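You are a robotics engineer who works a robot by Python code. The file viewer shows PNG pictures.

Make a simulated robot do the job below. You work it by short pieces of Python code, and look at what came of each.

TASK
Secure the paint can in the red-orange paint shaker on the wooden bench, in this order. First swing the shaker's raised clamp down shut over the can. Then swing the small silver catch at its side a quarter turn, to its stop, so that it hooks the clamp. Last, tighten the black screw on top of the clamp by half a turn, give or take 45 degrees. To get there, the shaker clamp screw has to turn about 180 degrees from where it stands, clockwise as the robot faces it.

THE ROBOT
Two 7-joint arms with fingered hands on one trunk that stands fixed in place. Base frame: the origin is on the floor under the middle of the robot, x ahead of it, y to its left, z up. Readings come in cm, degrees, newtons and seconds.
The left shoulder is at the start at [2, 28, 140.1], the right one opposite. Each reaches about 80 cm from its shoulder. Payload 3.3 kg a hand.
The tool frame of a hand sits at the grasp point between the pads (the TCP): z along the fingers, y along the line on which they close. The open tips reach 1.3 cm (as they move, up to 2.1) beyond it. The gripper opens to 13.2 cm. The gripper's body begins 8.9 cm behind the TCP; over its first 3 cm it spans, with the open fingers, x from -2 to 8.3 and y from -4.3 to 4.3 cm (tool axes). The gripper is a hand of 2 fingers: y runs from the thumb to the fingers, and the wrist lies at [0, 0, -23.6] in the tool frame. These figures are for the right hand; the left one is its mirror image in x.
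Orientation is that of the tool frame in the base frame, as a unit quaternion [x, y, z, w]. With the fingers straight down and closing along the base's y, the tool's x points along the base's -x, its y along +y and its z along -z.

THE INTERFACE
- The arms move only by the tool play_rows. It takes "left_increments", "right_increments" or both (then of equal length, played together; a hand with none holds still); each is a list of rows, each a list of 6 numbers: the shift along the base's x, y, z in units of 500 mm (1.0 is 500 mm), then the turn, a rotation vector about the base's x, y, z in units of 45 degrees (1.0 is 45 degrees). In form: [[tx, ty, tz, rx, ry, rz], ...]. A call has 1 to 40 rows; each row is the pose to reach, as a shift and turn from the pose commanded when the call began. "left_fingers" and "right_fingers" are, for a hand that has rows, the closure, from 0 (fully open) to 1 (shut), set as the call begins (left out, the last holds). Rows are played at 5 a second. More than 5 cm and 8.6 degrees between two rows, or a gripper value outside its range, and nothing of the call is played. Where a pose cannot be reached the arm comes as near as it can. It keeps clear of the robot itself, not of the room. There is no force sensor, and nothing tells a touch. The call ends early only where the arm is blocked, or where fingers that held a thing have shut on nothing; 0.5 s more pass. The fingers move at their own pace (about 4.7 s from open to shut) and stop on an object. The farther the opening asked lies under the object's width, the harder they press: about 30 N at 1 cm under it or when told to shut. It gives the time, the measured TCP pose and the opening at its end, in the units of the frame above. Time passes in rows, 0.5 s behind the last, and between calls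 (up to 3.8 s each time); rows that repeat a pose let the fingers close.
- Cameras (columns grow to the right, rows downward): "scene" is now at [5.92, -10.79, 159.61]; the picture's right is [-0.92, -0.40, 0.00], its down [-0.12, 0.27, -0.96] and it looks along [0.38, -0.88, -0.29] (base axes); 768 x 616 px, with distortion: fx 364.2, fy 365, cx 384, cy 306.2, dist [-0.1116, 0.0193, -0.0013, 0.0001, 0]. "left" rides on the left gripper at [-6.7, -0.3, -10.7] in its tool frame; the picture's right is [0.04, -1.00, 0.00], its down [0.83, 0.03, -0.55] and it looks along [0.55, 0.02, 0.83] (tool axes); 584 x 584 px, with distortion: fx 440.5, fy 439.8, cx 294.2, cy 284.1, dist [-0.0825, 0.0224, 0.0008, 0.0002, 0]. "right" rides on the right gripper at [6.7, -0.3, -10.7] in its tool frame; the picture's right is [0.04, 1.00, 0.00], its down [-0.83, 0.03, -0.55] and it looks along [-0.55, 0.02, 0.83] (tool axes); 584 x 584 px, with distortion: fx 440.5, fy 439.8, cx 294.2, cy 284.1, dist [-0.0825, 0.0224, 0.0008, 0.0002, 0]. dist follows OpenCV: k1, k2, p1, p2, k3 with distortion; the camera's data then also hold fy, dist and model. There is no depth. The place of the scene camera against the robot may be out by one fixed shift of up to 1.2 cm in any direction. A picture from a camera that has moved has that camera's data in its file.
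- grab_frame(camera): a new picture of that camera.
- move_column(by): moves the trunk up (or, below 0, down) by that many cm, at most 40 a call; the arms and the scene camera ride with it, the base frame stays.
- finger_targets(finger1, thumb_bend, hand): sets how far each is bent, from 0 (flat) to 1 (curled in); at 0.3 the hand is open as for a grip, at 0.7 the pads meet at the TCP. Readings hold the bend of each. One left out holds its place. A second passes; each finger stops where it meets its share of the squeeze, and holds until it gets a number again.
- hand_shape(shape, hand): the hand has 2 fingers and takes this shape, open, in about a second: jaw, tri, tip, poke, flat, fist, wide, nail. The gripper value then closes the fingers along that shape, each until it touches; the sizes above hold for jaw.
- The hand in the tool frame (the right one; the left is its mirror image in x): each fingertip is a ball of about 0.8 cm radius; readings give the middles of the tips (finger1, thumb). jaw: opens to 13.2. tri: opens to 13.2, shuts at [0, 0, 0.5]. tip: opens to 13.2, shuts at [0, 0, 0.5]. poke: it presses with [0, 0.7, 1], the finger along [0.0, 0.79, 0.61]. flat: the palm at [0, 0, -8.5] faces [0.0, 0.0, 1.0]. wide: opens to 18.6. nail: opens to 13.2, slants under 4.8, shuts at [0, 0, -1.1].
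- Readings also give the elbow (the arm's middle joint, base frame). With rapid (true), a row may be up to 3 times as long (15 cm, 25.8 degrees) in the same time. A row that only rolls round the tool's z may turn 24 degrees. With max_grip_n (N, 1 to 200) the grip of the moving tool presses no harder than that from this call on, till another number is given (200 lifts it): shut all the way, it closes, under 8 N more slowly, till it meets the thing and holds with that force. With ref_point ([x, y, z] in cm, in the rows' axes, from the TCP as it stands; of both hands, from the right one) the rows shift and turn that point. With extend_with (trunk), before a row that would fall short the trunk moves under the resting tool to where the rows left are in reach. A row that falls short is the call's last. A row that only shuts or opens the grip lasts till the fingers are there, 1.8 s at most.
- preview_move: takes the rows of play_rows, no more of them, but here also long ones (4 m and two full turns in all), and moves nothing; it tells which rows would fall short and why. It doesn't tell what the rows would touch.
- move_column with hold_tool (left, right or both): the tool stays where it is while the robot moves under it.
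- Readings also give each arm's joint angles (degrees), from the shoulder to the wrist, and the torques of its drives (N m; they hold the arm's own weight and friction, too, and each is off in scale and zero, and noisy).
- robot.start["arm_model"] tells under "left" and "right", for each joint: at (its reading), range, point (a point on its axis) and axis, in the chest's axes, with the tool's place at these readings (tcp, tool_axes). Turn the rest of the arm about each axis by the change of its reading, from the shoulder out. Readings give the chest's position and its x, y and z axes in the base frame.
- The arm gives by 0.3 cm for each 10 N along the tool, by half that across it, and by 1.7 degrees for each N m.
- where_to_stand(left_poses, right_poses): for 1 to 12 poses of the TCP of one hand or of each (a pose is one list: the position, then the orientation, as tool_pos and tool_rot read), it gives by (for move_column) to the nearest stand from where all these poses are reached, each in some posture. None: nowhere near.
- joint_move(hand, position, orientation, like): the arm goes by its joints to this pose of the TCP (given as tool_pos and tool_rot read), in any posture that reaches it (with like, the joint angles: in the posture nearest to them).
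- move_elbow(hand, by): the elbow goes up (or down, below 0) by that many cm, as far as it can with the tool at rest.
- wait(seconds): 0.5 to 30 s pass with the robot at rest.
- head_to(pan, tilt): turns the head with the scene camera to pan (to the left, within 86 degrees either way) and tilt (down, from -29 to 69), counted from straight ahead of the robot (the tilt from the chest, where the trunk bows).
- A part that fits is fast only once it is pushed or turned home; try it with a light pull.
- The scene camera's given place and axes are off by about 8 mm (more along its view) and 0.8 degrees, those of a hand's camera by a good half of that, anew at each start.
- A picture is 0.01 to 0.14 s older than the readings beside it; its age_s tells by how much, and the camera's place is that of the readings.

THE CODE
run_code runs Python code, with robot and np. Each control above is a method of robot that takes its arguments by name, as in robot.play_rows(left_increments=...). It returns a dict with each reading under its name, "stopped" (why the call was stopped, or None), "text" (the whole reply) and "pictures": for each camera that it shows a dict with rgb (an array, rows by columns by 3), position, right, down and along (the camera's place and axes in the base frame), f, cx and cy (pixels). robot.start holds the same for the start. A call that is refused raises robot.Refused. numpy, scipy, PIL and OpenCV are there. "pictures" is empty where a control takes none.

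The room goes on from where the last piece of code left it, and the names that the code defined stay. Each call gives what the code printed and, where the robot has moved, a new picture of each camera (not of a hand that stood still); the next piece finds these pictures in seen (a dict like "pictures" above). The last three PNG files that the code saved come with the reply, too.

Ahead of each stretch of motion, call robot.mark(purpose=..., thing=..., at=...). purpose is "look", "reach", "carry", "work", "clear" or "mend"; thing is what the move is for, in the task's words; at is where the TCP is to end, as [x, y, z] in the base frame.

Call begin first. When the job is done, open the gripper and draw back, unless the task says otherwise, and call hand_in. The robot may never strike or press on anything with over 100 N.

Request:
begin()

```text
The code runs in /workdir/runs/start0.
time_s: 0.0
left_tool_pos: [28.14, -2.88, 140.4]
left_tool_rot: [0.0, 1.0, 0.001, -0.001]
left_width: 13.2
left_shape: jaw
left_bend: [0.3, 0.3]
left_fingertips: [[-0.01, 7.42, 0.5], [-0.05, -7.51, 0.56]]
left_joint angles: [166.2, -16.4, -134.3, 78.8, 6.4, 79.8, -35.8]
left_joint torques: [8.13, 4.91, 0.37, -3.53, 0.1, -0.01, 0.0]
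left_elbow: [10.83, 17.69, 166.4]
right_tool_pos: [21.08, -27.58, 140.44]
right_tool_rot: [0.001, 1.0, 0.001, 0.0]
right_width: 13.21
right_shape: jaw
right_bend: [0.3, 0.3]
right_fingertips: [[0.04, 7.36, 0.54], [0.0, -7.38, 0.47]]
right_joint angles: [0.9, 146.7, 52.4, 123.3, -74.6, 70.3, 73.7]
right_joint torques: [3.08, 2.94, 2.04, -4.02, -0.03, 0.04, 0.02]
right_elbow: [3.33, -42.02, 165.72]
trunk travel left (down, up): [-68.2, 7.9]
chest position: [0.28, -0.09, 140.02]
chest axes: [[1.0, 0.0, -0.0028], [0.0, 1.0, 0.0016], [0.0028, -0.0016, 1.0]]
head pan, tilt: [-66.5, 16.8]
at 0 s; pictures: scene, right, left
```

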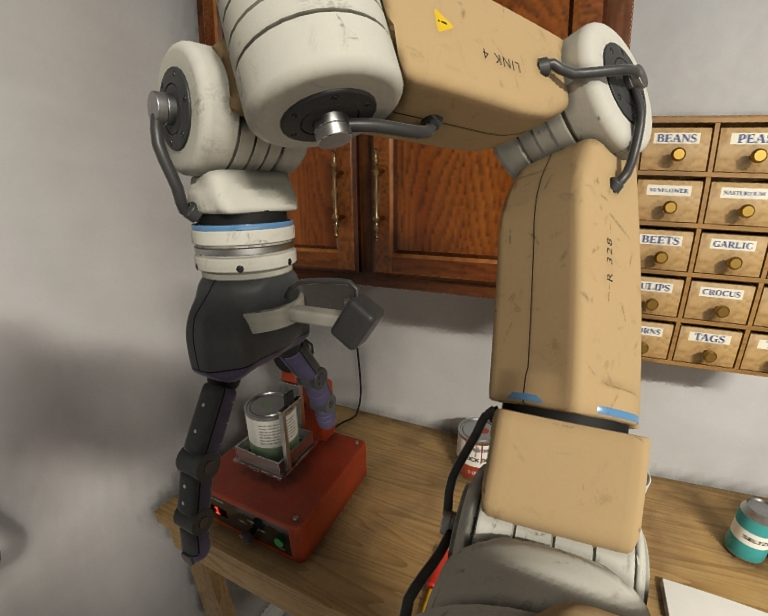

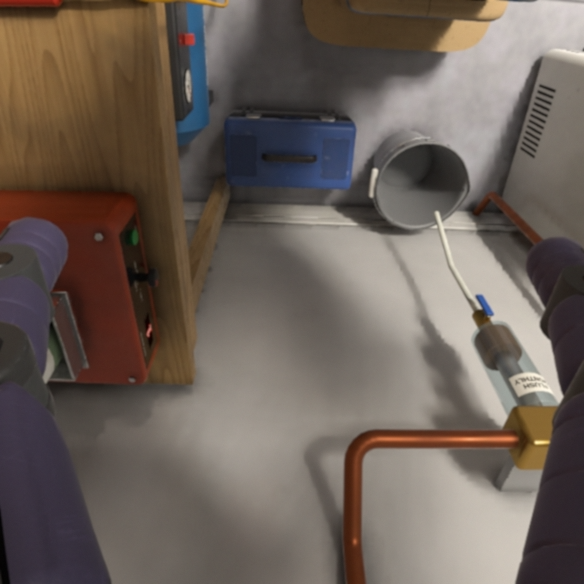

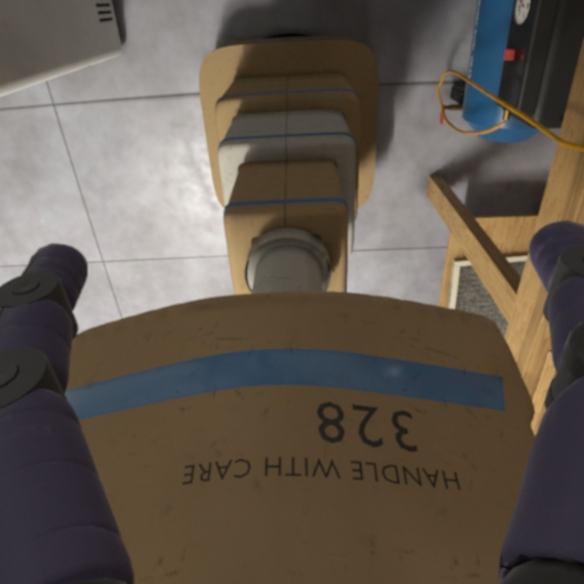

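```python
import cv2, json
from PIL import Image
S=robot.start
for k,v in S.items():
    if k not in('pictures','text'): print(k, v)
for c,p in S['pictures'].items():
    print(c,{k:v for k,v in p.items() if k!='rgb'})
def crop(p,x0,y0,x1,y1,s,name):
    im=Image.fromarray(np.asarray(p['rgb']).astype(np.uint8)).crop((x0,y0,x1,y1)).resize((int((x1-x0)*s),int((y1-y0)*s)),Image.BICUBIC)
    im.save(name)
crop(S['pictures']['scene'],170,330,410,580,4,'a.png')
```

```text
stopped None
time_s 0.0
left_tool_pos [28.14, -2.88, 140.4]
left_tool_rot [0.0, 1.0, 0.001, -0.001]
left_width 13.2
left_shape jaw
left_bend [0.3, 0.3]
left_fingertips [[-0.01, 7.42, 0.5], [-0.05, -7.51, 0.56]]
left_joint angles [166.2, -16.4, -134.3, 78.8, 6.4, 79.8, -35.8]
left_joint torques [8.13, 4.91, 0.37, -3.53, 0.1, -0.01, 0.0]
left_elbow [10.83, 17.69, 166.4]
right_tool_pos [21.08, -27.58, 140.44]
right_tool_rot [0.001, 1.0, 0.001, 0.0]
right_width 13.21
right_shape jaw
right_bend [0.3, 0.3]
right_fingertips [[0.04, 7.36, 0.54], [0.0, -7.38, 0.47]]
right_joint angles [0.9, 146.7, 52.4, 123.3, -74.6, 70.3, 73.7]
right_joint torques [3.08, 2.94, 2.04, -4.02, -0.03, 0.04, 0.02]
right_elbow [3.33, -42.02, 165.72]
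trunk travel left (down, up) [-68.2, 7.9]
chest position [0.28, -0.09, 140.02]
chest axes [[1.0, 0.0, -0.0028], [0.0, 1.0, 0.0016], [0.0028, -0.0016, 1.0]]
head pan, tilt [-66.5, 16.8]
arm_model {'left': {'at': [166.18, -16.43, -134.3, 78.81, 6.39, 79.76, -35.78], 'range': [[-66.0, 170.0], [-23.0, 147.0], [-147.0, 147.0], [2.0, 144.0], [-84.0, 84.0], [-115.0, 115.0], [-172.0, 172.0]], 'point': [[1.74, 21.64, 0.06], [1.74, 28.24, 0.05], [3.73, 25.79, 8.19], [10.15, 18.11, 26.17], [23.55, 3.28, 25.53], [27.63, -2.38, 24.29], [27.65, -2.39, 18.79]], 'axis': [[0.0, -1.0, 0.0016], [-0.9715, 0.0004, 0.237], [-0.2274, 0.2813, -0.9323], [0.7421, 0.6699, 0.0212], [-0.1007, 0.1426, -0.9846], [0.8112, 0.5847, 0.0018], [-0.0033, 0.0016, 1.0]], 'slides': [False, False, False, False, False, False, False], 'tcp': [27.71, -2.41, 0.66], 'tool_axes': [[-1.0, 0.0, -0.0033], [0.0, 1.0, -0.0016], [0.0033, -0.0016, -1.0]]}, 'right': {'at': [0.87, 146.67, 52.39, 123.28, -74.58, 70.27, 73.71], 'range': [[-66.0, 170.0], [-23.0, 147.0], [-147.0, 147.0], [2.0, 144.0], [-84.0, 84.0], [-115.0, 115.0], [-172.0, 172.0]], 'point': [[1.74, -21.19, 0.13], [1.74, -27.8, 0.14], [1.62, -32.59, 7.44], [3.03, -41.89, 25.75], [14.07, -25.23, 26.69], [20.48, -27.1, 24.34], [20.51, -27.1, 18.84]], 'axis': [[0.0, -1.0, 0.0016], [-0.9999, 0.0, -0.017], [-0.0142, -0.5482, 0.8362], [-0.7978, 0.5104, 0.321], [0.3189, -0.0947, 0.9431], [0.2811, 0.9597, 0.0013], [0.0054, -0.0003, -1.0]], 'slides': [False, False, False, False, False, False, False], 'tcp': [20.6, -27.11, 0.7], 'tool_axes': [[-1.0, 0.0007, -0.0054], [0.0007, 1.0, -0.0002], [0.0054, -0.0003, -1.0]]}}
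scene {'position': array([  5.92, -10.79, 159.61]), 'right': array([-0.9168, -0.3993,  0.0011]), 'down': array([-0.1172,  0.2664, -0.9567]), 'along': array([ 0.3818, -0.8772, -0.2911]), 'f': 364.2, 'cx': 384.0, 'cy': 306.2, 'fy': 365.0, 'dist': array([-1.116e-01,  1.930e-02, -1.300e-03,  1.000e-04,  0.000e+00]), 'model': 'radial', 'age_s': 0.033}
right {'position': array([ 14.42, -27.9 , 151.01]), 'right': array([-0.04  ,  0.9992,  0.0035]), 'down': array([0.8323, 0.0314, 0.5535]), 'along': array([ 0.5529,  0.0251, -0.8328]), 'f': 440.5, 'cx': 294.2, 'cy': 284.1, 'fy': 439.8, 'dist': array([-0.0825,  0.0224,  0.0008,  0.0002,  0.    ]), 'model': 'radial', 'age_s': 0.034}
left {'position': array([ 35.01,  -3.13, 151.07]), 'right': array([-4.160e-02, -9.992e-01, -7.000e-04]), 'down': array([-0.8316,  0.0343,  0.5543]), 'along': array([-0.5538,  0.0236, -0.8323]), 'f': 440.5, 'cx': 294.2, 'cy': 284.1, 'fy': 439.8, 'dist': array([-0.0825,  0.0224,  0.0008,  0.0002,  0.    ]), 'model': 'radial', 'age_s': 0.016}
at 0 s; pictures: a.png
```

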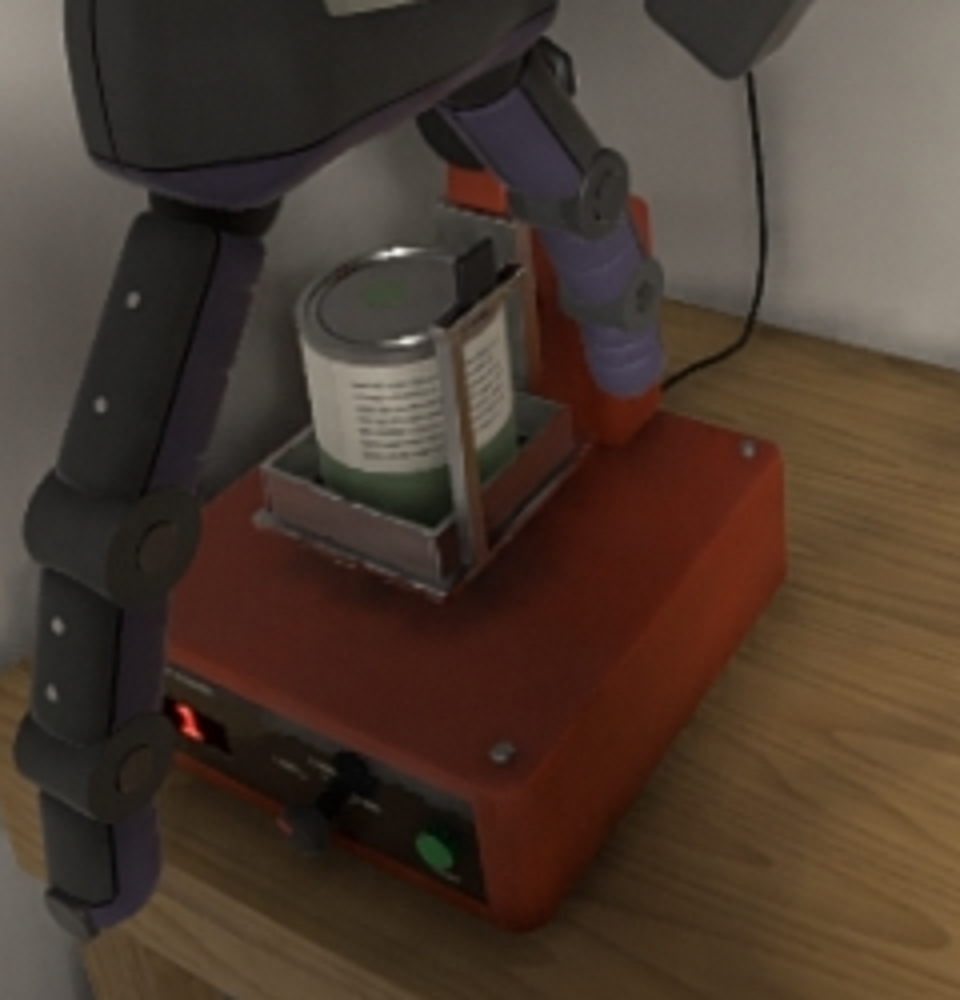

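```python
from scipy.spatial.transform import Rotation as Rot
np.set_printoptions(precision=2,suppress=True)
def K(p): return np.array([[p['f'],0,p['cx']],[0,p.get('fy',p['f']),p['cy']],[0,0,1.]])
def ray(p,u,v):
    n=cv2.undistortPointsIter(np.array([[[u,v]]],float),K(p),np.array(p['dist'],float),None,None,(3,100,1e-9))[0,0]
    d=n[0]*np.array(p['right'])+n[1]*np.array(p['down'])+np.array(p['along'])
    return np.array(p['position'],float),d/np.linalg.norm(d)
def proj(p,X):
    X=np.atleast_2d(np.array(X,float))-p['position']
    C=np.stack([X@p['right'],X@p['down'],X@p['along']],1)
    return cv2.projectPoints(C,np.zeros(3),np.zeros(3),K(p),np.array(p['dist'],float))[0][:,0]
def tri(*obs):
    A=np.zeros((3,3));b=np.zeros(3);rs=[]
    for p,u,v in obs:
        o,d=ray(p,u,v);M=np.eye(3)-np.outer(d,d);A+=M;b+=M@o;rs.append((o,M))
    X=np.linalg.solve(A,b)
    return X,[round(float(np.linalg.norm(M@(X-o))),2) for o,M in rs]
def onplane(p,u,v,ax,val):
    o,d=ray(p,u,v);return o+d*(val-o[ax])/d[ax]
s0=S['pictures']['scene'];r0=S['pictures']['right']
print('green',tri((s0,278.7,542.7),(r0,133,238)))
print('screw',tri((s0,295.6,518),(r0,99,237)))
print('digit',tri((s0,217,510),(r0,149,331)))
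print('bench corner',tri((s0,155,510),(r0,193,383)))
print('tray corner',tri((s0,279,463),(r0,54,293)))
print('tray corner2',tri((s0,235.5,446.5),(r0,74,379)))
crop(r0,0,170,240,420,4,'b.png')
```

```text
green (array([ 45.12, -49.76,  94.77]), [0.48, 0.48])
screw (array([ 41.32, -51.37, 101.84]), [0.49, 0.49])
digit (array([ 62.29, -49.91,  95.09]), [0.41, 0.41])
bench corner (array([ 76.97, -44.39,  92.7 ]), [0.5, 0.5])
tray corner (array([ 42.09, -51.09, 114.71]), [1.44, 1.44])
tray corner2 (array([ 62.63, -58.24, 106.2 ]), [0.41, 0.41])
at 0 s; pictures: b.png
```

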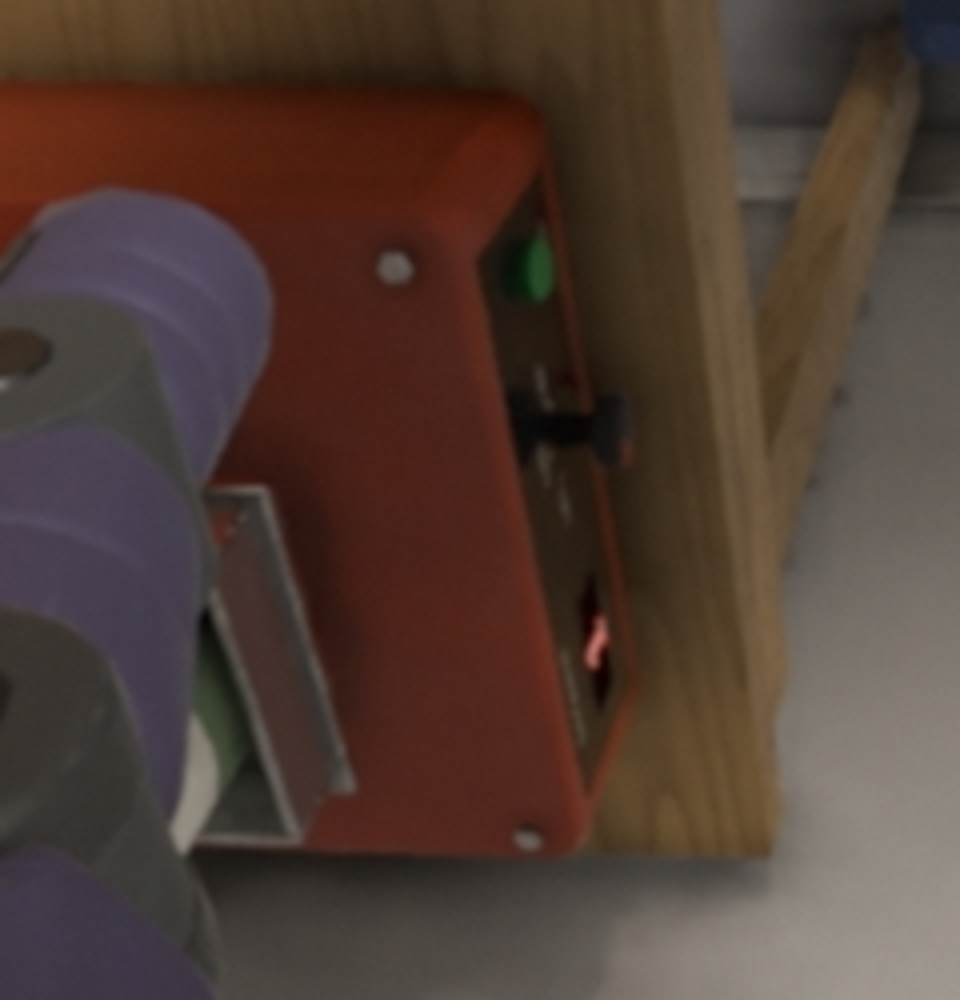

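```python
from scipy.optimize import least_squares
AM=S['arm_model']
def fk(q,st,hand='right',dz=0):
    m=AM[hand];R=np.eye(3);t=np.zeros(3);pts=[]
    for i in range(7):
        p=np.array(m['point'][i]);a=np.array(m['axis'][i]);a=a/np.linalg.norm(a)
        pts.append(R@p+t)
        Ri=Rot.from_rotvec(a*np.radians(q[i]-m['at'][i])).as_matrix()
        t=t+R@(p-Ri@p);R=R@Ri
    C=np.array(st['chest axes']).T;c=np.array(st['chest position'])+[0,0,dz]
    T=np.array(m['tool_axes']).T
    return C@(R@np.array(m['tcp'])+t)+c, C@R@T, np.array([C@p+c for p in pts])
P,R_,pts=fk(S['right_joint angles'],S);print(P,R_,pts)
def ik(P,R,q0,st,hand='right',dz=0,w=0.003):
    rg=np.array(AM[hand]['range'])
    def f(q):
        p,r,_=fk(q,st,hand,dz)
        return np.r_[p-P,Rot.from_matrix(r@R.T).as_rotvec()*30,w*(q-q0)]
    q0=np.clip(np.array(q0,float),rg[:,0]+1.1,rg[:,1]-1.1)
    s=least_squares(f,q0,bounds=(rg[:,0]+1,rg[:,1]-1))
    return s.x,np.linalg.norm(s.fun[:6])
def frame(z,xhint):
    z=np.array(z,float);z/=np.linalg.norm(z);x=np.array(xhint,float);x=x-z*(x@z);x/=np.linalg.norm(x)
    return np.stack([x,np.cross(z,x),z],1)
# bench/back wall
for uv in [(360,411),(455,435),(660,477),(760,495)]: print(onplane(s0,*uv,2,91.5))
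for uv in [(300,276),(490,296),(198,5),(632,5)]:
    print([onplane(s0,*uv,1,y) for y in(-65,-75)])
for uv in [(357,442),(295.6,518)]: print(onplane(s0,*uv,2,101.8))
print(onplane(r0,132,380,2,101.8))
for uv in [(266,403),(280,362),(308,346),(288,380),(328,380)]: print(uv,onplane(s0,*uv,0,54))
```

```text
[ 20.86 -27.2  140.62] [[-1.  0.  0.]
 [ 0.  1.  0.]
 [-0.  0. -1.]] [[  2.02 -21.28 140.11]
 [  2.02 -27.89 140.11]
 [  1.92 -32.69 147.41]
 [  3.37 -42.01 165.7 ]
 [ 14.41 -25.35 166.63]
 [ 20.81 -27.21 164.26]
 [ 20.82 -27.21 158.76]]
[  54.87 -103.37   91.5 ]
[  22.79 -103.06   91.5 ]
[ -32.54 -103.99   91.5 ]
[ -56.03 -104.62   91.5 ]
[array([ 46.54, -65.  , 145.38]), array([ 54.03, -75.  , 142.75])]
[array([ 12.18, -65.  , 145.33]), array([ 13.34, -75.  , 142.7 ])]
[array([ 67.16, -65.  , 195.08]), array([ 78.46, -75.  , 201.63])]
[array([ -2.31, -65.  , 182.45]), array([ -3.82, -75.  , 186.66])]
[ 41.88 -76.79 101.8 ]
[ 41.88 -51.34 101.8 ]
[ 66.41 -51.5  101.8 ]
(266, 403) [ 54.   -60.31 119.08]
(280, 362) [ 54.   -65.89 125.99]
(308, 346) [ 54.   -76.21 125.67]
(288, 380) [ 54.   -67.91 120.71]
(328, 380) [ 54.   -83.97 112.85]
at 0 s; pictures: none, as the robot has not moved
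```

```python
def quat(R): return list(map(float,Rot.from_matrix(R).as_quat()))
for tilt in (0,10,20,30,45):
    d=np.array([52,-34,0.]);d/=np.linalg.norm(d)
    z=d*np.sin(np.radians(tilt))+np.array([0,0,-1])*np.cos(np.radians(tilt))
    r=robot.where_to_stand(right_poses=[[54,-62,125]+quat(frame(z,[-1,0,0]))])
    print(tilt,r['text'])
```

```text
0 by: None
10 by: None
20 by: None
30 by: 0.0
45 by: 0.0
at 0 s; pictures: scene
```

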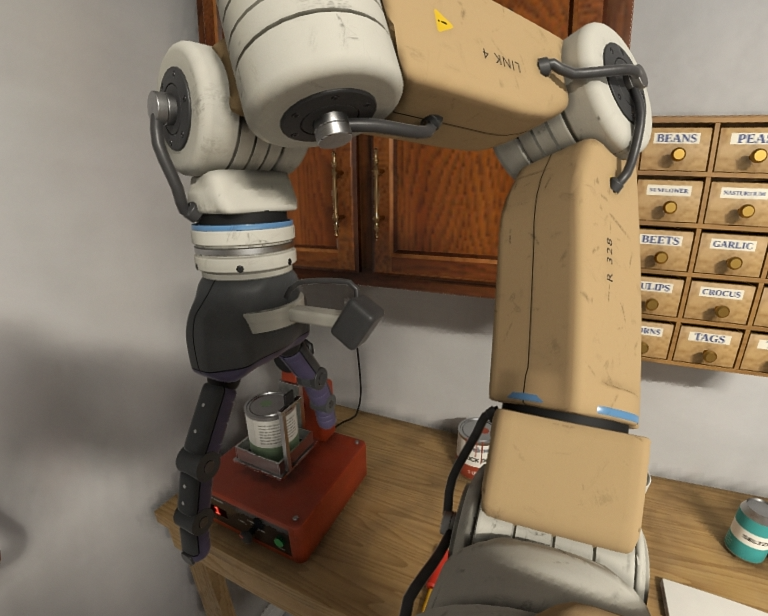

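```python
robot.mark(purpose="look",thing="paint shaker",at=S['right_tool_pos'])
st=robot.head_to(pan=-45,tilt=24)
print(st['text'])
s1=robot.grab_frame(camera='scene')['pictures']['scene']
print({k:v for k,v in s1.items() if k!='rgb'})
```

```text
time_s: 1.2
left_tool_pos: [28.11, -2.89, 140.39]
left_tool_rot: [0.0, 1.0, 0.002, -0.001]
left_width: 13.2
left_shape: jaw
left_bend: [0.3, 0.3]
left_fingertips: [[-0.01, 7.42, 0.5], [-0.05, -7.51, 0.56]]
left_joint angles: [166.1, -16.5, -134.3, 78.8, 6.4, 79.8, -35.8]
left_joint torques: [8.03, 4.98, 0.45, -3.49, 0.07, -0.01, -0.01]
left_elbow: [10.83, 17.69, 166.4]
right_tool_pos: [21.05, -27.59, 140.41]
right_tool_rot: [0.001, 1.0, 0.001, 0.0]
right_width: 13.21
right_shape: jaw
right_bend: [0.3, 0.3]
right_fingertips: [[0.04, 7.36, 0.54], [0.0, -7.38, 0.47]]
right_joint angles: [0.9, 146.6, 52.4, 123.4, -74.5, 70.3, 73.8]
right_joint torques: [2.97, 2.5, 2.02, -4.01, 0.02, 0.04, 0.03]
right_elbow: [3.47, -42.25, 165.67]
trunk travel left (down, up): [-68.2, 7.9]
chest position: [0.28, -0.09, 140.02]
chest axes: [[1.0, 0.0, -0.0028], [0.0, 1.0, 0.0016], [0.0028, -0.0016, 1.0]]
head pan, tilt: [-44.9, 24.0]
{'position': array([  9.32,  -8.23, 158.18]), 'right': array([-0.71, -0.71,  0.  ]), 'down': array([-0.29,  0.29, -0.91]), 'along': array([ 0.65, -0.64, -0.41]), 'f': 364.2, 'cx': 384.0, 'cy': 306.2, 'fy': 365.0, 'dist': array([-0.11,  0.02, -0.  ,  0.  ,  0.  ]), 'model': 'radial', 'age_s': 0.046}
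at 1 s; pictures: scene
```

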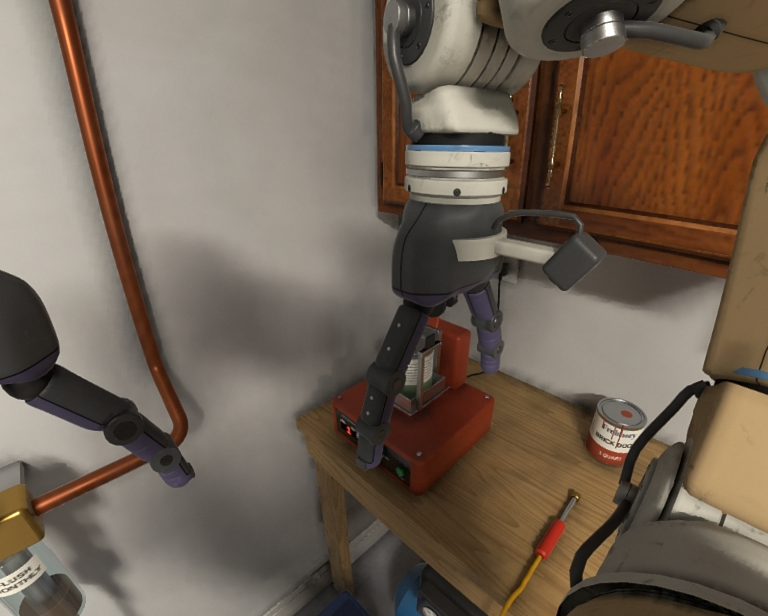

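```python
# plane sweep for the cabinet front
def warp_plane(p,y,xs,zs):
    X,Z=np.meshgrid(xs,zs);uv=proj(p,np.stack([X.ravel(),np.full(X.size,y),Z.ravel()],1)).astype(np.float32)
    return cv2.remap(np.asarray(p['rgb']).astype(np.uint8),uv[:,0].reshape(X.shape),uv[:,1].reshape(X.shape),cv2.INTER_CUBIC)
def sweep(pa,pb,box,ax,vals):
    us,vs=np.meshgrid(np.arange(box[0],box[2]),np.arange(box[1],box[3]))
    n=cv2.undistortPointsIter(np.stack([us.ravel(),vs.ravel()],1)[:,None].astype(float),K(pa),np.array(pa['dist'],float),None,None,(3,50,1e-9))[:,0]
    D=n[:,:1]*pa['right']+n[:,1:]*pa['down']+pa['along'];o=pa['position']
    A=np.asarray(pa['rgb']).astype(np.float32).mean(2)[vs,us].ravel();G=np.asarray(pb['rgb']).astype(np.float32).mean(2);out=[]
    for v in vals:
        X=o+D*((v-o[ax])/D[:,ax])[:,None];uv=proj(pb,X).astype(np.float32)
        B=cv2.remap(G,uv[:,0].reshape(us.shape),uv[:,1].reshape(us.shape),cv2.INTER_LINEAR).ravel()
        out.append(np.corrcoef(A,B)[0,1])
    i=int(np.argmax(out));return vals[i],out[i]
print(sweep(s0,s1,(385,170,480,275),1,np.arange(-95,-50,1.)))
print(sweep(s0,s1,(368,150,386,240),1,np.arange(-95,-50,1.)))
print('cab corner',onplane(s1,378,210,1,-71))
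q0=np.array(st['right_joint angles'])
Rv=frame([0.42,-0.88,-0.2],[0,0,1]);Pv=np.array([50,-46,131.])
rng=np.random.default_rng(0);rg=np.array(AM['right']['range'])
sol=[]
for i in range(30):
    q,e=ik(Pv,Rv,rng.uniform(rg[:,0],rg[:,1]),st)
    if e<0.1: sol.append(np.r_[q,fk(q,st)[2][3]])
sol=np.array(sol);print(sol[np.argsort(sol[:,-1])].round(0))
```

```text
(np.float64(-73.0), np.float64(0.9227397923583065))
(np.float64(-70.0), np.float64(0.8953322307848084))
cab corner [ 74.33 -71.   143.49]
[[ 45. -22.   4.  98.  78.  -6.  33.  23. -17. 123.]
 [ 45. -22.   4.  98.  78.  -6.  33.  23. -17. 123.]]
at 1 s; pictures: none, as the robot has not moved
```

```python
def mintilt(P,q0,dz=0):
    def f(q):
        p,r,_=fk(q,st,'right',dz)
        return np.r_[(p-P)*5,(r[:,2]-[0,0,-1])*3,0.0005*(q-q0)]
    s=least_squares(f,np.clip(q0,rg[:,0]+3.1,rg[:,1]-3.1),bounds=(rg[:,0]+3,rg[:,1]-3))
    p,r,pts=fk(s.x,st,'right',dz)
    return s.x,np.degrees(np.arccos(-r[2,2])),np.linalg.norm(p-P),pts[3],r[:,2]
for dz in(-8,0,7):
    for qq in (q0,np.array([90,33,0,20,0,60,0.]),np.array([90,50,90,30,0,0,0.]),np.array([90,50,-90,30,0,0,0.])):
        print(dz,*[np.round(a,1) for a in mintilt(np.array([54,-61,125.]),qq,dz)])
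```

```text
-8 [-63.  144.  -10.   13.2  19.2  79.2  -2.1] 21.0 0.0 [ 24.  -45.4 140.2] [ 0.4 -0.1 -0.9]
-8 [ 121.7   32.3 -144.    20.6  -70.6   36.   -71.9] 29.2 0.0 [ 24.9 -42.  143.5] [ 0.4 -0.2 -0.9]
-8 [123.   26.3 144.   27.5  37.   64.6 -18.2] 23.1 0.0 [ 24.6 -42.3 144. ] [ 0.3 -0.3 -0.9]
-8 [ 121.7   32.3 -144.    20.6  -70.6   36.   -73.2] 29.2 0.0 [ 24.9 -42.  143.5] [ 0.4 -0.2 -0.9]
0 [ 92.9  32.5  -1.5  11.6  -0.1 -89.6  97.9] 14.4 0.0 [ 26.5 -43.5 144.1] [ 0.2 -0.1 -1. ]
0 [ 112.    33.5 -144.    19.9  -64.9   39.2  -60.9] 23.8 0.0 [ 26.3 -42.5 147.4] [ 0.4 -0.2 -0.9]
0 [114.   28.3 144.   26.9  40.9  58.3 -13.6] 19.6 0.0 [ 25.7 -43.1 148.1] [ 0.2 -0.2 -0.9]
0 [ 112.    33.5 -144.    19.9  -64.9   39.1  -62.8] 23.8 0.0 [ 26.3 -42.5 147.4] [ 0.4 -0.2 -0.9]
7 [-63.  144.   -1.2  45.6 -11.1  46.4  -4. ] 20.4 0.0 [ 24.3 -45.1 155.2] [ 0.3 -0.1 -0.9]
7 [ 102.5   33.9 -144.    18.2  -57.3   41.7  -57.8] 20.7 0.0 [ 27.  -42.7 150.3] [ 0.3 -0.2 -0.9]
7 [104.9  29.4 144.   24.9  42.5  51.4 -11.7] 18.3 0.0 [ 26.4 -43.6 151.2] [ 0.2 -0.2 -0.9]
7 [ 102.5   33.9 -144.    18.2  -57.3   41.6  -58.3] 20.7 0.0 [ 27.  -42.7 150.3] [ 0.3 -0.2 -0.9]
at 1 s; pictures: none, as the robot has not moved
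```

```python
for Pv,z in [([52,-47,130],[0.6,-0.78,-0.2]),([52,-48,131],[0.55,-0.8,-0.2]),([51,-48,131],[0.55,-0.8,-0.1]),([50,-48,130],[0.6,-0.8,-0.1])]:
    Rv=frame(z,[0,0,1]);Pv=np.array(Pv,float)
    q,e=ik(Pv,Rv,[45,0,0,90,50,-20,0],st)
    print(q,e,fk(q,st)[2][3])
    rv=Rot.from_matrix(Rv@Rot.from_quat(st['right_tool_rot']).as_matrix().T).as_rotvec()
    print(np.degrees(rv))
print(robot.preview_move(right_increments=[list((Pv-st['right_tool_pos'])/50)+list(np.degrees(rv)/45)])['text'])
```

```text
[ 39.94 -20.66   8.82 107.19  66.06 -20.81  28.71] 0.0007241644157965436 [ 21.74 -18.02 120.88]
[-84.64  41.65 103.65]
[ 43.45 -20.21   9.88 104.18  67.97 -18.25  28.42] 0.0006618205939168887 [ 22.94 -18.29 122.05]
[-82.61  43.43 101.44]
[ 36.55 -19.18   7.13 107.56  62.73 -15.71  33.45] 0.0009651851024224889 [ 20.71 -18.65 119.58]
[-88.23  46.4   97.88]
[ 32.18 -18.46   6.46 112.34  60.94 -19.16  33.65] 0.0011359709782844968 [ 19.15 -18.97 118.13]
[-89.93  44.95  99.46]
right hand would fall short: row 1 (row 1: joint 2, 5 at its end (1 is at the shoulder); short by 36.0 cm and 138.0 degrees; another posture of the arm reaches the last pose; with extend_with the robot looks for a place from which the rows are in reach)
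right fingertips at the last pose, as now bent (base frame): [[44.3, -52.7, 130.1], [56.2, -43.8, 130.1]]
at 1 s; pictures: scene
```

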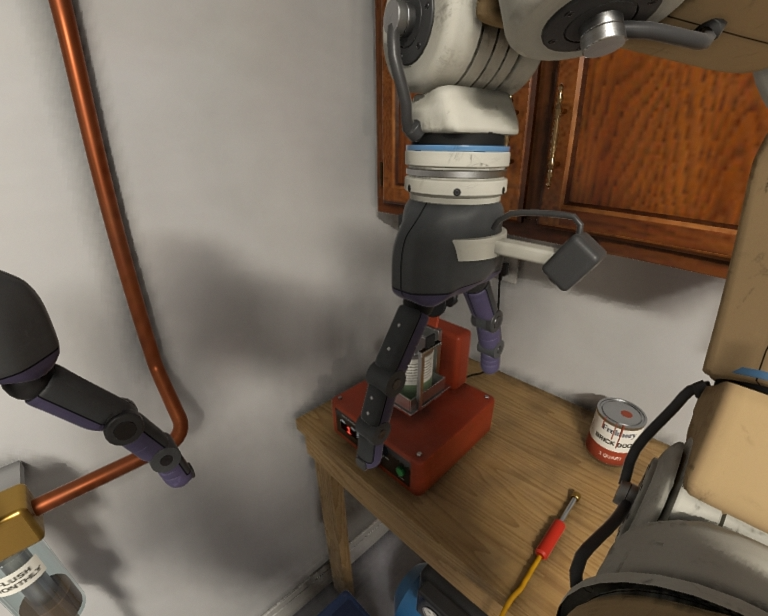

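```python
Pv=np.array([51,-46,132.]);Rv=frame([0.62,-0.76,-0.17],[0,0,1])
for qq in([45,0,0,90,50,-20,0],[40,20,40,100,50,-40,30],[40,20,-40,100,50,-40,30]):
    q,e=ik(Pv,Rv,qq,st,w=0.01);print(q,e)
    for s in np.linspace(0,1,11):
        p,r,pts=fk(q0+(q-q0)*s,st);print('  ',p,'elbow',pts[3],'wrist',pts[5],'z',r[:,2])
```

```text
[ 39.57 -21.68   6.44 112.43  67.45 -21.87  23.86] 0.007818840067313305
   [ 20.84 -27.2  140.59] elbow [  3.37 -42.05 165.68] wrist [ 20.8  -27.24 164.23] z [ 0.  0. -1.]
   [ 25.71 -25.25 142.95] elbow [  2.25 -48.93 160.44] wrist [ 20.79 -33.78 164.45] z [ 0.21  0.36 -0.91]
   [ 29.62 -23.59 148.31] elbow [  2.1  -53.95 153.41] wrist [ 20.84 -39.81 163.09] z [ 0.37  0.69 -0.63]
   [ 31.84 -24.26 156.01] elbow [  3.13 -56.66 145.33] wrist [ 21.23 -44.95 160.3 ] z [ 0.45  0.88 -0.18]
   [ 32.24 -28.79 163.87] elbow [  5.35 -56.8  137.07] wrist [ 22.23 -48.81 156.28] z [0.42 0.85 0.32]
   [ 31.65 -37.16 169.01] elbow [  8.55 -54.35 129.48] wrist [ 23.99 -50.94 151.39] z [0.32 0.58 0.75]
   [ 31.55 -47.55 169.04] elbow [ 12.32 -49.54 123.34] wrist [ 26.52 -50.94 146.19] z [0.21 0.14 0.97]
   [ 33.48 -56.65 163.19] elbow [ 16.09 -42.78 119.22] wrist [ 29.6  -48.51 141.34] z [ 0.16 -0.34  0.92]
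   [ 38.12 -60.84 152.88] elbow [ 19.26 -34.68 117.46] wrist [ 32.74 -43.61 137.62] z [ 0.23 -0.73  0.65]
   [ 44.7  -57.48 141.24] elbow [ 21.22 -25.97 118.11] wrist [ 35.24 -36.53 135.71] z [ 0.4  -0.89  0.23]
   [ 51. -46. 132.] elbow [ 21.48 -17.43 120.93] wrist [ 36.28 -27.96 136.04] z [ 0.62 -0.76 -0.17]
[ 39.59 -22.     6.85 112.48  66.99 -21.76  23.77] 0.018435724709263506
   [ 20.84 -27.2  140.59] elbow [  3.37 -42.05 165.68] wrist [ 20.8  -27.24 164.23] z [ 0.  0. -1.]
   [ 25.7  -25.26 142.96] elbow [  2.25 -48.94 160.43] wrist [ 20.78 -33.79 164.45] z [ 0.21  0.36 -0.91]
   [ 29.6  -23.6  148.32] elbow [  2.1  -53.97 153.38] wrist [ 20.81 -39.82 163.1 ] z [ 0.37  0.69 -0.62]
   [ 31.8  -24.28 156.02] elbow [  3.14 -56.67 145.29] wrist [ 21.2  -44.97 160.3 ] z [ 0.45  0.88 -0.18]
   [ 32.2  -28.81 163.87] elbow [  5.37 -56.79 137.01] wrist [ 22.19 -48.83 156.27] z [0.42 0.85 0.32]
   [ 31.6  -37.19 169.01] elbow [  8.57 -54.32 129.42] wrist [ 23.96 -50.97 151.38] z [0.32 0.58 0.75]
   [ 31.5  -47.58 169.02] elbow [ 12.34 -49.48 123.28] wrist [ 26.49 -50.96 146.16] z [0.21 0.14 0.97]
   [ 33.43 -56.68 163.17] elbow [ 16.12 -42.69 119.18] wrist [ 29.58 -48.53 141.32] z [ 0.16 -0.35  0.92]
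   [ 38.09 -60.87 152.86] elbow [ 19.28 -34.57 117.44] wrist [ 32.73 -43.63 137.6 ] z [ 0.23 -0.73  0.65]
   [ 44.69 -57.5  141.22] elbow [ 21.22 -25.84 118.13] wrist [ 35.23 -36.55 135.69] z [ 0.4  -0.89  0.23]
   [ 51.01 -46.01 132.  ] elbow [ 21.46 -17.29 120.98] wrist [ 36.28 -27.97 136.02] z [ 0.62 -0.76 -0.17]
[ 39.39  -9.09  -7.35 110.43  83.   -27.8   28.15] 0.022598563864951925
   [ 20.84 -27.2  140.59] elbow [  3.37 -42.05 165.68] wrist [ 20.8  -27.24 164.23] z [ 0.  0. -1.]
   [ 26.16 -25.18 142.78] elbow [  2.27 -48.51 160.86] wrist [ 21.18 -33.47 164.35] z [ 0.21  0.35 -0.91]
   [ 30.53 -23.31 148.1 ] elbow [  2.04 -53.4  154.45] wrist [ 21.54 -39.23 163.09] z [ 0.38  0.67 -0.63]
   [ 33.15 -23.76 155.92] elbow [  2.89 -56.3  147.04] wrist [ 22.15 -44.18 160.52] z [ 0.47  0.86 -0.19]
   [ 33.87 -28.13 164.05] elbow [  4.84 -57.   139.33] wrist [ 23.25 -47.96 156.77] z [0.45 0.84 0.31]
   [ 33.45 -36.46 169.49] elbow [  7.75 -55.43 132.05] wrist [ 25.01 -50.13 152.15] z [0.36 0.58 0.73]
   [ 33.38 -46.88 169.75] elbow [ 11.32 -51.69 125.85] wrist [ 27.43 -50.25 147.12] z [0.25 0.14 0.96]
   [ 35.13 -56.06 164.02] elbow [ 15.09 -46.08 121.28] wrist [ 30.31 -48.01 142.32] z [ 0.2  -0.34  0.92]
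   [ 39.37 -60.35 153.65] elbow [ 18.54 -39.03 118.68] wrist [ 33.22 -43.31 138.46] z [ 0.26 -0.72  0.64]
   [ 45.36 -57.16 141.76] elbow [ 21.13 -31.11 118.19] wrist [ 35.47 -36.42 136.21] z [ 0.42 -0.88  0.23]
   [ 51.01 -46.01 131.99] elbow [ 22.39 -22.93 119.7 ] wrist [ 36.28 -27.96 136.01] z [ 0.62 -0.76 -0.17]
at 1 s; pictures: none, as the robot has not moved
```

```python
def pathinfo(qa,qb,st):
    Ps=[fk(qa+(qb-qa)*s,st) for s in np.linspace(0,1,21)]
    A=Ps[0][0];B=Ps[-1][0];u=(B-A)/np.linalg.norm(B-A)
    dev=max(np.linalg.norm(p-A-u*np.clip((p-A)@u,0,np.linalg.norm(B-A))) for p,_,_ in Ps)
    return round(dev,1),round(min(p[2] for p,_,_ in Ps),1),round(min(p[1] for p,_,_ in Ps),1),round(max(p[1] for p,_,_ in Ps),1)
for Pv,z in [([51,-46,132],[0.62,-0.76,-0.17]),([50,-47,132],[0.68,-0.7,-0.2]),([48,-48,132],[0.7,-0.68,-0.2]),([52,-48,132],[0.66,-0.72,-0.2])]:
    Pv=np.array(Pv,float);Rv=frame(z,[0,0,1]);print(Pv,z)
    for qq in([60,45,60,100,-30,-90,90],[40,45,30,110,10,-90,90],[30,70,20,110,-10,-100,100],[40,25,0,110,50,-90,90]):
        q,e=ik(Pv,Rv,qq,st,w=0.01);print('  ',q,round(e,2),fk(q,st)[2][3],pathinfo(q0,q,st))
```

```text
[ 51. -46. 132.] [0.62, -0.76, -0.17]
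   [  87.35   54.17  -99.62  115.49   22.   -111.82  171.  ] 0.41 [ 21.29 -49.86 138.74] (np.float64(15.4), np.float64(132.2), np.float64(-52.6), np.float64(-27.2))
   [  88.28   54.03 -101.2   115.49   22.99 -111.89  171.  ] 0.33 [ 21.35 -49.83 138.97] (np.float64(15.4), np.float64(132.1), np.float64(-52.5), np.float64(-27.2))
   [  88.06   54.08 -100.83  115.5    22.75 -111.87  171.  ] 0.35 [ 21.33 -49.84 138.92] (np.float64(15.4), np.float64(132.1), np.float64(-52.5), np.float64(-27.2))
   [  89.52   53.81 -103.3   115.48   24.32 -112.01  171.  ] 0.23 [ 21.44 -49.76 139.29] (np.float64(15.3), np.float64(132.1), np.float64(-52.4), np.float64(-27.2))
[ 50. -47. 132.] [0.68, -0.7, -0.2]
   [  67.93   60.77  -71.58  122.07    7.03 -105.66  171.  ] 0.5 [ 17.71 -51.99 134.71] (np.float64(14.7), np.float64(132.2), np.float64(-51.9), np.float64(-27.2))
   [  69.97   61.03  -74.7   122.05    8.72 -105.69  171.  ] 0.4 [ 17.77 -52.04 135.16] (np.float64(14.7), np.float64(132.2), np.float64(-51.9), np.float64(-27.2))
   [  69.68   61.01  -74.26  122.07    8.48 -105.69  171.  ] 0.41 [ 17.76 -52.04 135.1 ] (np.float64(14.7), np.float64(132.2), np.float64(-51.9), np.float64(-27.2))
   [  72.81   61.27  -78.97  122.01   10.99 -105.77  171.  ] 0.27 [ 17.88 -52.09 135.77] (np.float64(14.7), np.float64(132.1), np.float64(-51.8), np.float64(-27.2))
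[ 48. -48. 132.] [0.7, -0.68, -0.2]
   [  54.2    64.05  -54.42  127.8     0.3  -103.91  171.  ] 0.65 [ 15.   -53.07 132.77] (np.float64(14.2), np.float64(132.3), np.float64(-51.0), np.float64(-27.2))
   [  57.99   65.05  -60.03  127.75    3.21 -103.92  171.  ] 0.54 [ 15.07 -53.26 133.62] (np.float64(14.3), np.float64(132.3), np.float64(-51.0), np.float64(-27.2))
   [  57.67   64.99  -59.57  127.77    2.98 -103.91  171.  ] 0.55 [ 15.06 -53.25 133.55] (np.float64(14.3), np.float64(132.3), np.float64(-51.0), np.float64(-27.2))
   [  63.68   66.09  -68.14  127.68    7.12 -103.99  171.  ] 0.4 [ 15.22 -53.45 134.75] (np.float64(14.3), np.float64(132.2), np.float64(-51.1), np.float64(-27.2))
[ 52. -48. 132.] [0.66, -0.72, -0.2]
   [  69.29   58.5   -72.44  115.71    7.03 -103.3   171.  ] 0.33 [ 18.71 -51.31 134.71] (np.float64(15.1), np.float64(132.1), np.float64(-53.8), np.float64(-27.2))
   [  70.27   58.64  -74.07  115.71    7.99 -103.33  171.  ] 0.26 [ 18.74 -51.34 134.93] (np.float64(15.1), np.float64(132.1), np.float64(-53.7), np.float64(-27.2))
   [  70.13   58.63  -73.84  115.72    7.86 -103.32  171.  ] 0.27 [ 18.73 -51.34 134.9 ] (np.float64(15.1), np.float64(132.1), np.float64(-53.7), np.float64(-27.2))
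   [  71.55   58.77  -76.17  115.68    9.21 -103.38  171.  ] 0.16 [ 18.79 -51.36 135.22] (np.float64(15.1), np.float64(132.1), np.float64(-53.7), np.float64(-27.2))
at 1 s; pictures: none, as the robot has not moved
```

```python
CAMP=np.array([6.7,-0.3,-10.7])
R0=Rot.from_quat(S['right_tool_rot']).as_matrix()
CAMR=R0.T@np.stack([r0['right'],r0['down'],r0['along']],1)
def handcam(P,R):
    p=dict(r0);A=R@CAMR;p.update(position=P+R@CAMP,right=A[:,0],down=A[:,1],along=A[:,2]);return p
for Pv,z,xh in [([54,-46,132],[0.7,-0.6,-0.35],[0,0.6,1]),([55,-45,132],[0.72,-0.6,-0.33],[0.3,0.8,1]),([55,-45,133],[0.66,-0.62,-0.42],[0.4,1,0.8])]:
    Pv=np.array(Pv,float);Rv=frame(z,xh);print(Pv,z,Rv[:,0])
    hc=handcam(Pv,Rv);print(hc['position'],proj(hc,[[54,-68,131],[54,-61,119],[48,-61,120]]).tolist())
    print('scene',proj(s1,[Pv+Rv@[0,7.4,0],Pv+Rv@[0,-7.4,0],hc['position'],[54,-68,131],[54,-61,119]]).round().tolist())
    for qq in([60,55,-60,110,0,-90,130],[40,45,-30,110,20,-80,110]):
        q,e=ik(Pv,Rv,qq,st,w=0.01);print('  ',q,round(e,2),fk(q,st)[2][3],pathinfo(q0,q,st))
```

```text
[ 54. -46. 132.] [0.7, -0.6, -0.35] [0.56 0.18 0.81]
[ 50.27 -38.07 141.1 ] [[552.4771358988053, 229.49350816162925], [363.8443539066656, 329.14269933607983], [412.95071007403203, 403.535114105856]]
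scene [[392.0, 285.0], [321.0, 329.0], [330.0, 273.0], [434.0, 281.0], [411.0, 341.0]]
   [ 52.13  48.86 -42.56 113.68  10.15 -99.91 117.74] 0.02 [ 19.56 -48.56 129.1 ] (np.float64(20.0), np.float64(132.0), np.float64(-53.3), np.float64(-27.2))
   [ 51.96  48.79 -42.25 113.7   10.1  -99.87 117.57] 0.02 [ 19.54 -48.54 129.05] (np.float64(20.1), np.float64(132.0), np.float64(-53.3), np.float64(-27.2))
[ 55. -45. 132.] [0.72, -0.6, -0.33] [0.63 0.37 0.68]
[ 51.53 -35.82 139.94] [[517.2887575929235, 298.663745539272], [327.25883818045145, 356.70174485324736], [361.89828686564715, 436.56894690358354]]
scene [[378.0, 277.0], [319.0, 337.0], [313.0, 282.0], [434.0, 281.0], [411.0, 341.0]]
   [ 53.52  47.78 -43.74 112.27   3.71 -98.54 110.19] 0.02 [ 20.13 -48.14 129.25] (np.float64(18.6), np.float64(132.0), np.float64(-52.8), np.float64(-27.2))
   [ 53.85  48.03 -44.57 112.27   5.41 -98.52 109.15] 0.02 [ 20.12 -48.21 129.37] (np.float64(18.8), np.float64(132.0), np.float64(-52.9), np.float64(-27.2))
[ 55. -45. 133.] [0.66, -0.62, -0.42] [0.75 0.5  0.44]
[ 52.95 -34.85 140.23] [[454.82362814197916, 323.7584197452672], [268.51695937515655, 331.4504501748613], [281.55514275495347, 412.7510158438346]]
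scene [[369.0, 264.0], [328.0, 339.0], [302.0, 279.0], [434.0, 281.0], [411.0, 341.0]]
   [  54.36   40.16  -34.64  108.05   -0.31 -105.     87.74] 0.03 [ 22.3  -45.44 128.42] (np.float64(21.2), np.float64(133.0), np.float64(-55.6), np.float64(-27.2))
   [  54.87   40.74  -36.1   108.06    2.32 -104.98   86.36] 0.01 [ 22.27 -45.63 128.64] (np.float64(21.5), np.float64(133.0), np.float64(-55.6), np.float64(-27.2))
at 1 s; pictures: none, as the robot has not moved
```

```python
print('pipe',tri((s1,180,435),(r0,357,443)))
Pv=np.array([54,-45,133.]);Rv=frame([0.72,-0.6,-0.33],[0.3,0.8,1])
q,e=ik(Pv,Rv,[65,52,-60,110,0,-90,125],st,w=0.01);print(q,e,pathinfo(q0,q,st));qv=q
for s in np.linspace(0,1,11):
    p,r,pts=fk(q0+(q-q0)*s,st);print('  ',p,p+r@[0,7.4,0],p+r@[0,-7.4,0],'cam',p+r@CAMP,'elbow',pts[3])
```

```text
pipe (array([ 71.06, -15.95, 109.44]), [0.29, 0.29])
[  53.98   48.71  -43.93  114.83    7.76 -100.76  106.29] 0.024779728392970032 (np.float64(19.0), np.float64(133.0), np.float64(-52.5), np.float64(-27.2))
   [ 20.84 -27.2  140.59] [ 20.84 -19.8  140.6 ] [ 20.84 -34.6  140.58] cam [ 14.12 -27.52 151.28] elbow [  3.37 -42.05 165.68]
   [ 28.46 -29.56 141.8 ] [ 28.89 -22.28 143.06] [ 28.03 -36.84 140.54] cam [ 18.78 -30.68 149.84] elbow [  1.67 -46.42 162.75]
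   [ 35.46 -32.25 144.38] [ 36.16 -25.42 147.15] [ 34.75 -39.07 141.62] cam [ 23.77 -33.26 149.06] elbow [  0.61 -50.21 158.98]
   [ 41.34 -35.69 147.69] [ 42.05 -29.75 152.05] [ 40.62 -41.63 143.33] cam [ 28.78 -35.51 149.01] elbow [  0.37 -53.27 154.58]
   [ 45.86 -39.98 150.7 ] [ 46.3 -35.4 156.5] [ 45.42 -44.55 144.9 ] cam [ 33.51 -37.66 149.43] elbow [  1.04 -55.47 149.83]
   [ 49.12 -44.71 152.32] [ 49.05 -41.9  159.16] [ 49.18 -47.53 145.47] cam [ 37.78 -39.72 149.83] elbow [  2.65 -56.72 145.04]
   [ 51.43 -49.05 151.78] [ 50.74 -48.22 159.1 ] [ 52.11 -49.88 144.46] cam [ 41.55 -41.47 149.69] elbow [  5.12 -56.98 140.5 ]
   [ 53.12 -51.92 148.92] [ 51.84 -53.06 156.12] [ 54.4  -50.77 141.72] cam [ 44.82 -42.41 148.65] elbow [  8.32 -56.23 136.49]
   [ 54.31 -52.38 144.2 ] [ 52.57 -55.26 150.79] [ 56.05 -49.49 137.62] cam [ 47.56 -41.98 146.64] elbow [ 12.04 -54.51 133.24]
   [ 54.76 -49.99 138.55] [ 52.74 -54.24 144.26] [ 56.79 -45.74 132.85] cam [ 49.58 -39.8  143.92] elbow [ 16.01 -51.89 130.91]
   [ 54.   -44.99 132.99] [ 51.86 -50.2  137.8 ] [ 56.15 -39.79 128.19] cam [ 50.53 -35.81 140.93] elbow [ 19.95 -48.48 129.58]
at 1 s; pictures: none, as the robot has not moved
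```

```python
for Pv,z,xh in [([44,-53,131],[0.8,-0.55,-0.2],[0,0.2,1]),([46,-50,130],[0.8,-0.55,-0.15],[0.1,0.4,1]),([48,-48,128],[0.78,-0.6,-0.05],[0.1,0.4,1]),([49,-49,129],[0.8,-0.55,-0.1],[0.3,0.6,1])]:
    Pv=np.array(Pv,float);Rv=frame(z,xh);print(Pv,z,Rv[:,0])
    hc=handcam(Pv,Rv);print(hc['position'],proj(hc,[[54,-68,131],[54,-61,119],[48,-61,120]]).round().tolist())
    for qq in([30,45,-30,120,10,-80,120],[20,25,0,120,10,-80,100]):
        q,e=ik(Pv,Rv,qq,st,w=0.01);pts=fk(q,st)[2];print('  ',q,round(e,2),pts[3],pathinfo(q0,q,st))
        print('   scene',proj(s1,[pts[4],pts[5],Pv+Rv@[0,7.4,0],Pv+Rv@[0,-7.4,0],hc['position'],[54,-68,131],[54,-61,119]]).round().tolist())
```

```text
[ 44. -53. 131.] [0.8, -0.55, -0.2] [0.26 0.03 0.97]
[ 37.27 -46.63 139.58] [[418.0, 97.0], [279.0, 270.0], [332.0, 325.0]]
   [ 17.01  86.55 -36.04 136.09  34.78 -79.95 144.24] 0.06 [  5.21 -56.86 137.51] (np.float64(19.3), np.float64(131.0), np.float64(-53.0), np.float64(-27.2))
   scene [[542.0, 390.0], [487.0, 368.0], [466.0, 307.0], [384.0, 328.0], [438.0, 291.0], [434.0, 281.0], [411.0, 341.0]]
   [ -4.85  61.65   9.58 136.22   0.2  -79.68 144.04] 0.28 [  3.65 -53.74 126.51] (np.float64(19.0), np.float64(131.1), np.float64(-53.1), np.float64(-27.2))
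   scene [[543.0, 389.0], [488.0, 366.0], [466.0, 307.0], [384.0, 328.0], [438.0, 291.0], [434.0, 281.0], [411.0, 341.0]]
[ 46. -50. 130.] [0.8, -0.55, -0.15] [0.33 0.23 0.92]
[ 39.62 -42.26 137.67] [[468.0, 146.0], [301.0, 285.0], [355.0, 347.0]]
   [ 42.09  79.45 -47.72 134.5  -15.3  -86.78 171.  ] 0.72 [  8.39 -56.14 135.9 ] (np.float64(9.3), np.float64(130.4), np.float64(-50.1), np.float64(-27.2))
   scene [[515.0, 364.0], [455.0, 383.0], [444.0, 306.0], [366.0, 343.0], [404.0, 307.0], [434.0, 281.0], [411.0, 341.0]]
   [ 30.37  76.6  -32.62 134.58 -20.52 -86.84 171.  ] 0.78 [  8.24 -55.87 134.21] (np.float64(9.7), np.float64(130.4), np.float64(-50.0), np.float64(-27.2))
   scene [[515.0, 364.0], [455.0, 383.0], [444.0, 306.0], [366.0, 343.0], [404.0, 307.0], [434.0, 281.0], [411.0, 341.0]]
[ 48. -48. 128.] [0.78, -0.6, -0.05] [0.26 0.25 0.93]
[ 41.4  -39.56 134.69] [[494.0, 150.0], [336.0, 299.0], [404.0, 356.0]]
   [ 115.25   59.2  -146.    126.17   23.18  -97.32  171.  ] 2.67 [ 17.75 -52.09 144.93] (np.float64(8.5), np.float64(128.4), np.float64(-47.8), np.float64(-27.2))
   scene [[462.0, 382.0], [405.0, 402.0], [428.0, 318.0], [349.0, 351.0], [381.0, 329.0], [434.0, 281.0], [411.0, 341.0]]
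   [ 13.53   1.15  -0.49 126.38  52.85 -40.14  32.48] 0.07 [ 11.56 -28.45 112.46] (np.float64(26.3), np.float64(128.0), np.float64(-53.1), np.float64(-23.5))
   scene [[402.0, 486.0], [418.0, 423.0], [428.0, 318.0], [349.0, 351.0], [381.0, 329.0], [434.0, 281.0], [411.0, 341.0]]
[ 49. -49. 129.] [0.8, -0.55, -0.1] [0.39 0.41 0.82]
[ 42.95 -39.99 135.46] [[489.0, 214.0], [301.0, 322.0], [354.0, 398.0]]
   [ 116.51   67.54 -139.26  127.27    0.27  -89.01  171.  ] 0.71 [ 14.47 -54.09 143.92] (np.float64(7.8), np.float64(128.2), np.float64(-49.2), np.float64(-27.2))
   scene [[479.0, 365.0], [424.0, 394.0], [423.0, 301.0], [355.0, 350.0], [375.0, 319.0], [434.0, 281.0], [411.0, 341.0]]
   [ 16.85   9.8   -2.23 126.04  56.64 -50.99  21.88] 0.11 [ 13.03 -32.74 113.44] (np.float64(28.0), np.float64(129.0), np.float64(-54.8), np.float64(-23.5))
   scene [[412.0, 460.0], [429.0, 399.0], [423.0, 301.0], [355.0, 350.0], [375.0, 319.0], [434.0, 281.0], [411.0, 341.0]]
at 1 s; pictures: none, as the robot has not moved
```

```python
Pv=np.array([53.5,-47,130.]);Rv=frame([0.77,-0.61,-0.18],[0.3,0.65,1])
hc=handcam(Pv,Rv);print(hc['position'],proj(hc,[[54,-68,131],[54,-61,119],[48,-61,120]]).round().tolist())
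for qq in([50,50,-50,115,10,-88,125],[45,45,-40,115,15,-85,115],[55,52,-55,115,15,-88,125]):
    q,e=ik(Pv,Rv,qq,st,w=0.01);pts=fk(q,st)[2];print('  ',q,round(e,2),pts[3],pathinfo(q0,q,st))
    print('   scene',proj(s1,[pts[4],pts[5],Pv+Rv@[0,7.4,0],Pv+Rv@[0,-7.4,0],hc['position'],[54,-68,131],[54,-61,119]]).round().tolist())
```

```text
[ 48.59 -37.76 137.08] [[524.0, 262.0], [333.0, 361.0], [386.0, 441.0]]
   [ 67.54  62.46 -73.25 117.16  -5.86 -91.72 148.37] 0.07 [ 17.   -52.46 134.8 ] (np.float64(12.2), np.float64(130.0), np.float64(-51.9), np.float64(-27.2))
   scene [[434.0, 360.0], [375.0, 369.0], [396.0, 291.0], [331.0, 341.0], [337.0, 302.0], [434.0, 281.0], [411.0, 341.0]]
   [ 67.25  62.42 -72.82 117.17  -5.97 -91.72 148.26] 0.09 [ 16.99 -52.45 134.74] (np.float64(12.3), np.float64(130.0), np.float64(-51.9), np.float64(-27.2))
   scene [[434.0, 360.0], [375.0, 368.0], [396.0, 291.0], [331.0, 341.0], [337.0, 302.0], [434.0, 281.0], [411.0, 341.0]]
   [ 70.    62.79 -77.53 117.18  -0.81 -91.69 145.73] 0.06 [ 17.05 -52.52 135.28] (np.float64(12.6), np.float64(130.0), np.float64(-51.7), np.float64(-27.2))
   scene [[434.0, 362.0], [375.0, 369.0], [396.0, 291.0], [331.0, 341.0], [337.0, 302.0], [434.0, 281.0], [411.0, 341.0]]
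at 1 s; pictures: none, as the robot has not moved
```

```python
robot.mark(purpose="reach",thing="shaker's raised clamp",at=Pv.tolist())
st=robot.joint_move(hand='right',position=Pv.tolist(),orientation=quat(Rv),like=[68,62,-75,117,0,-92,143])
def show(st):
    for k in st:
        if k.startswith('right_') or k in('stopped','time_s','chest position'): print(k,st[k])
show(st)
```

```text
stopped None
time_s 5.4
right_tool_pos [53.44, -47.08, 129.97]
right_tool_rot [0.77, -0.013, 0.508, 0.386]
right_width 13.22
right_shape jaw
right_bend [0.3, 0.3]
right_fingertips [[0.04, 7.36, 0.54], [-0.01, -7.47, 0.5]]
right_joint angles [68.2, 62.5, -74.3, 118.4, -3.8, -92.9, 146.8]
right_joint torques [10.3, 2.43, 5.81, 0.93, 0.67, -0.07, 0.08]
right_elbow [17.08, -52.49, 135.02]
chest position [0.51, -0.38, 140.0]
at 5 s; pictures: scene, right
```

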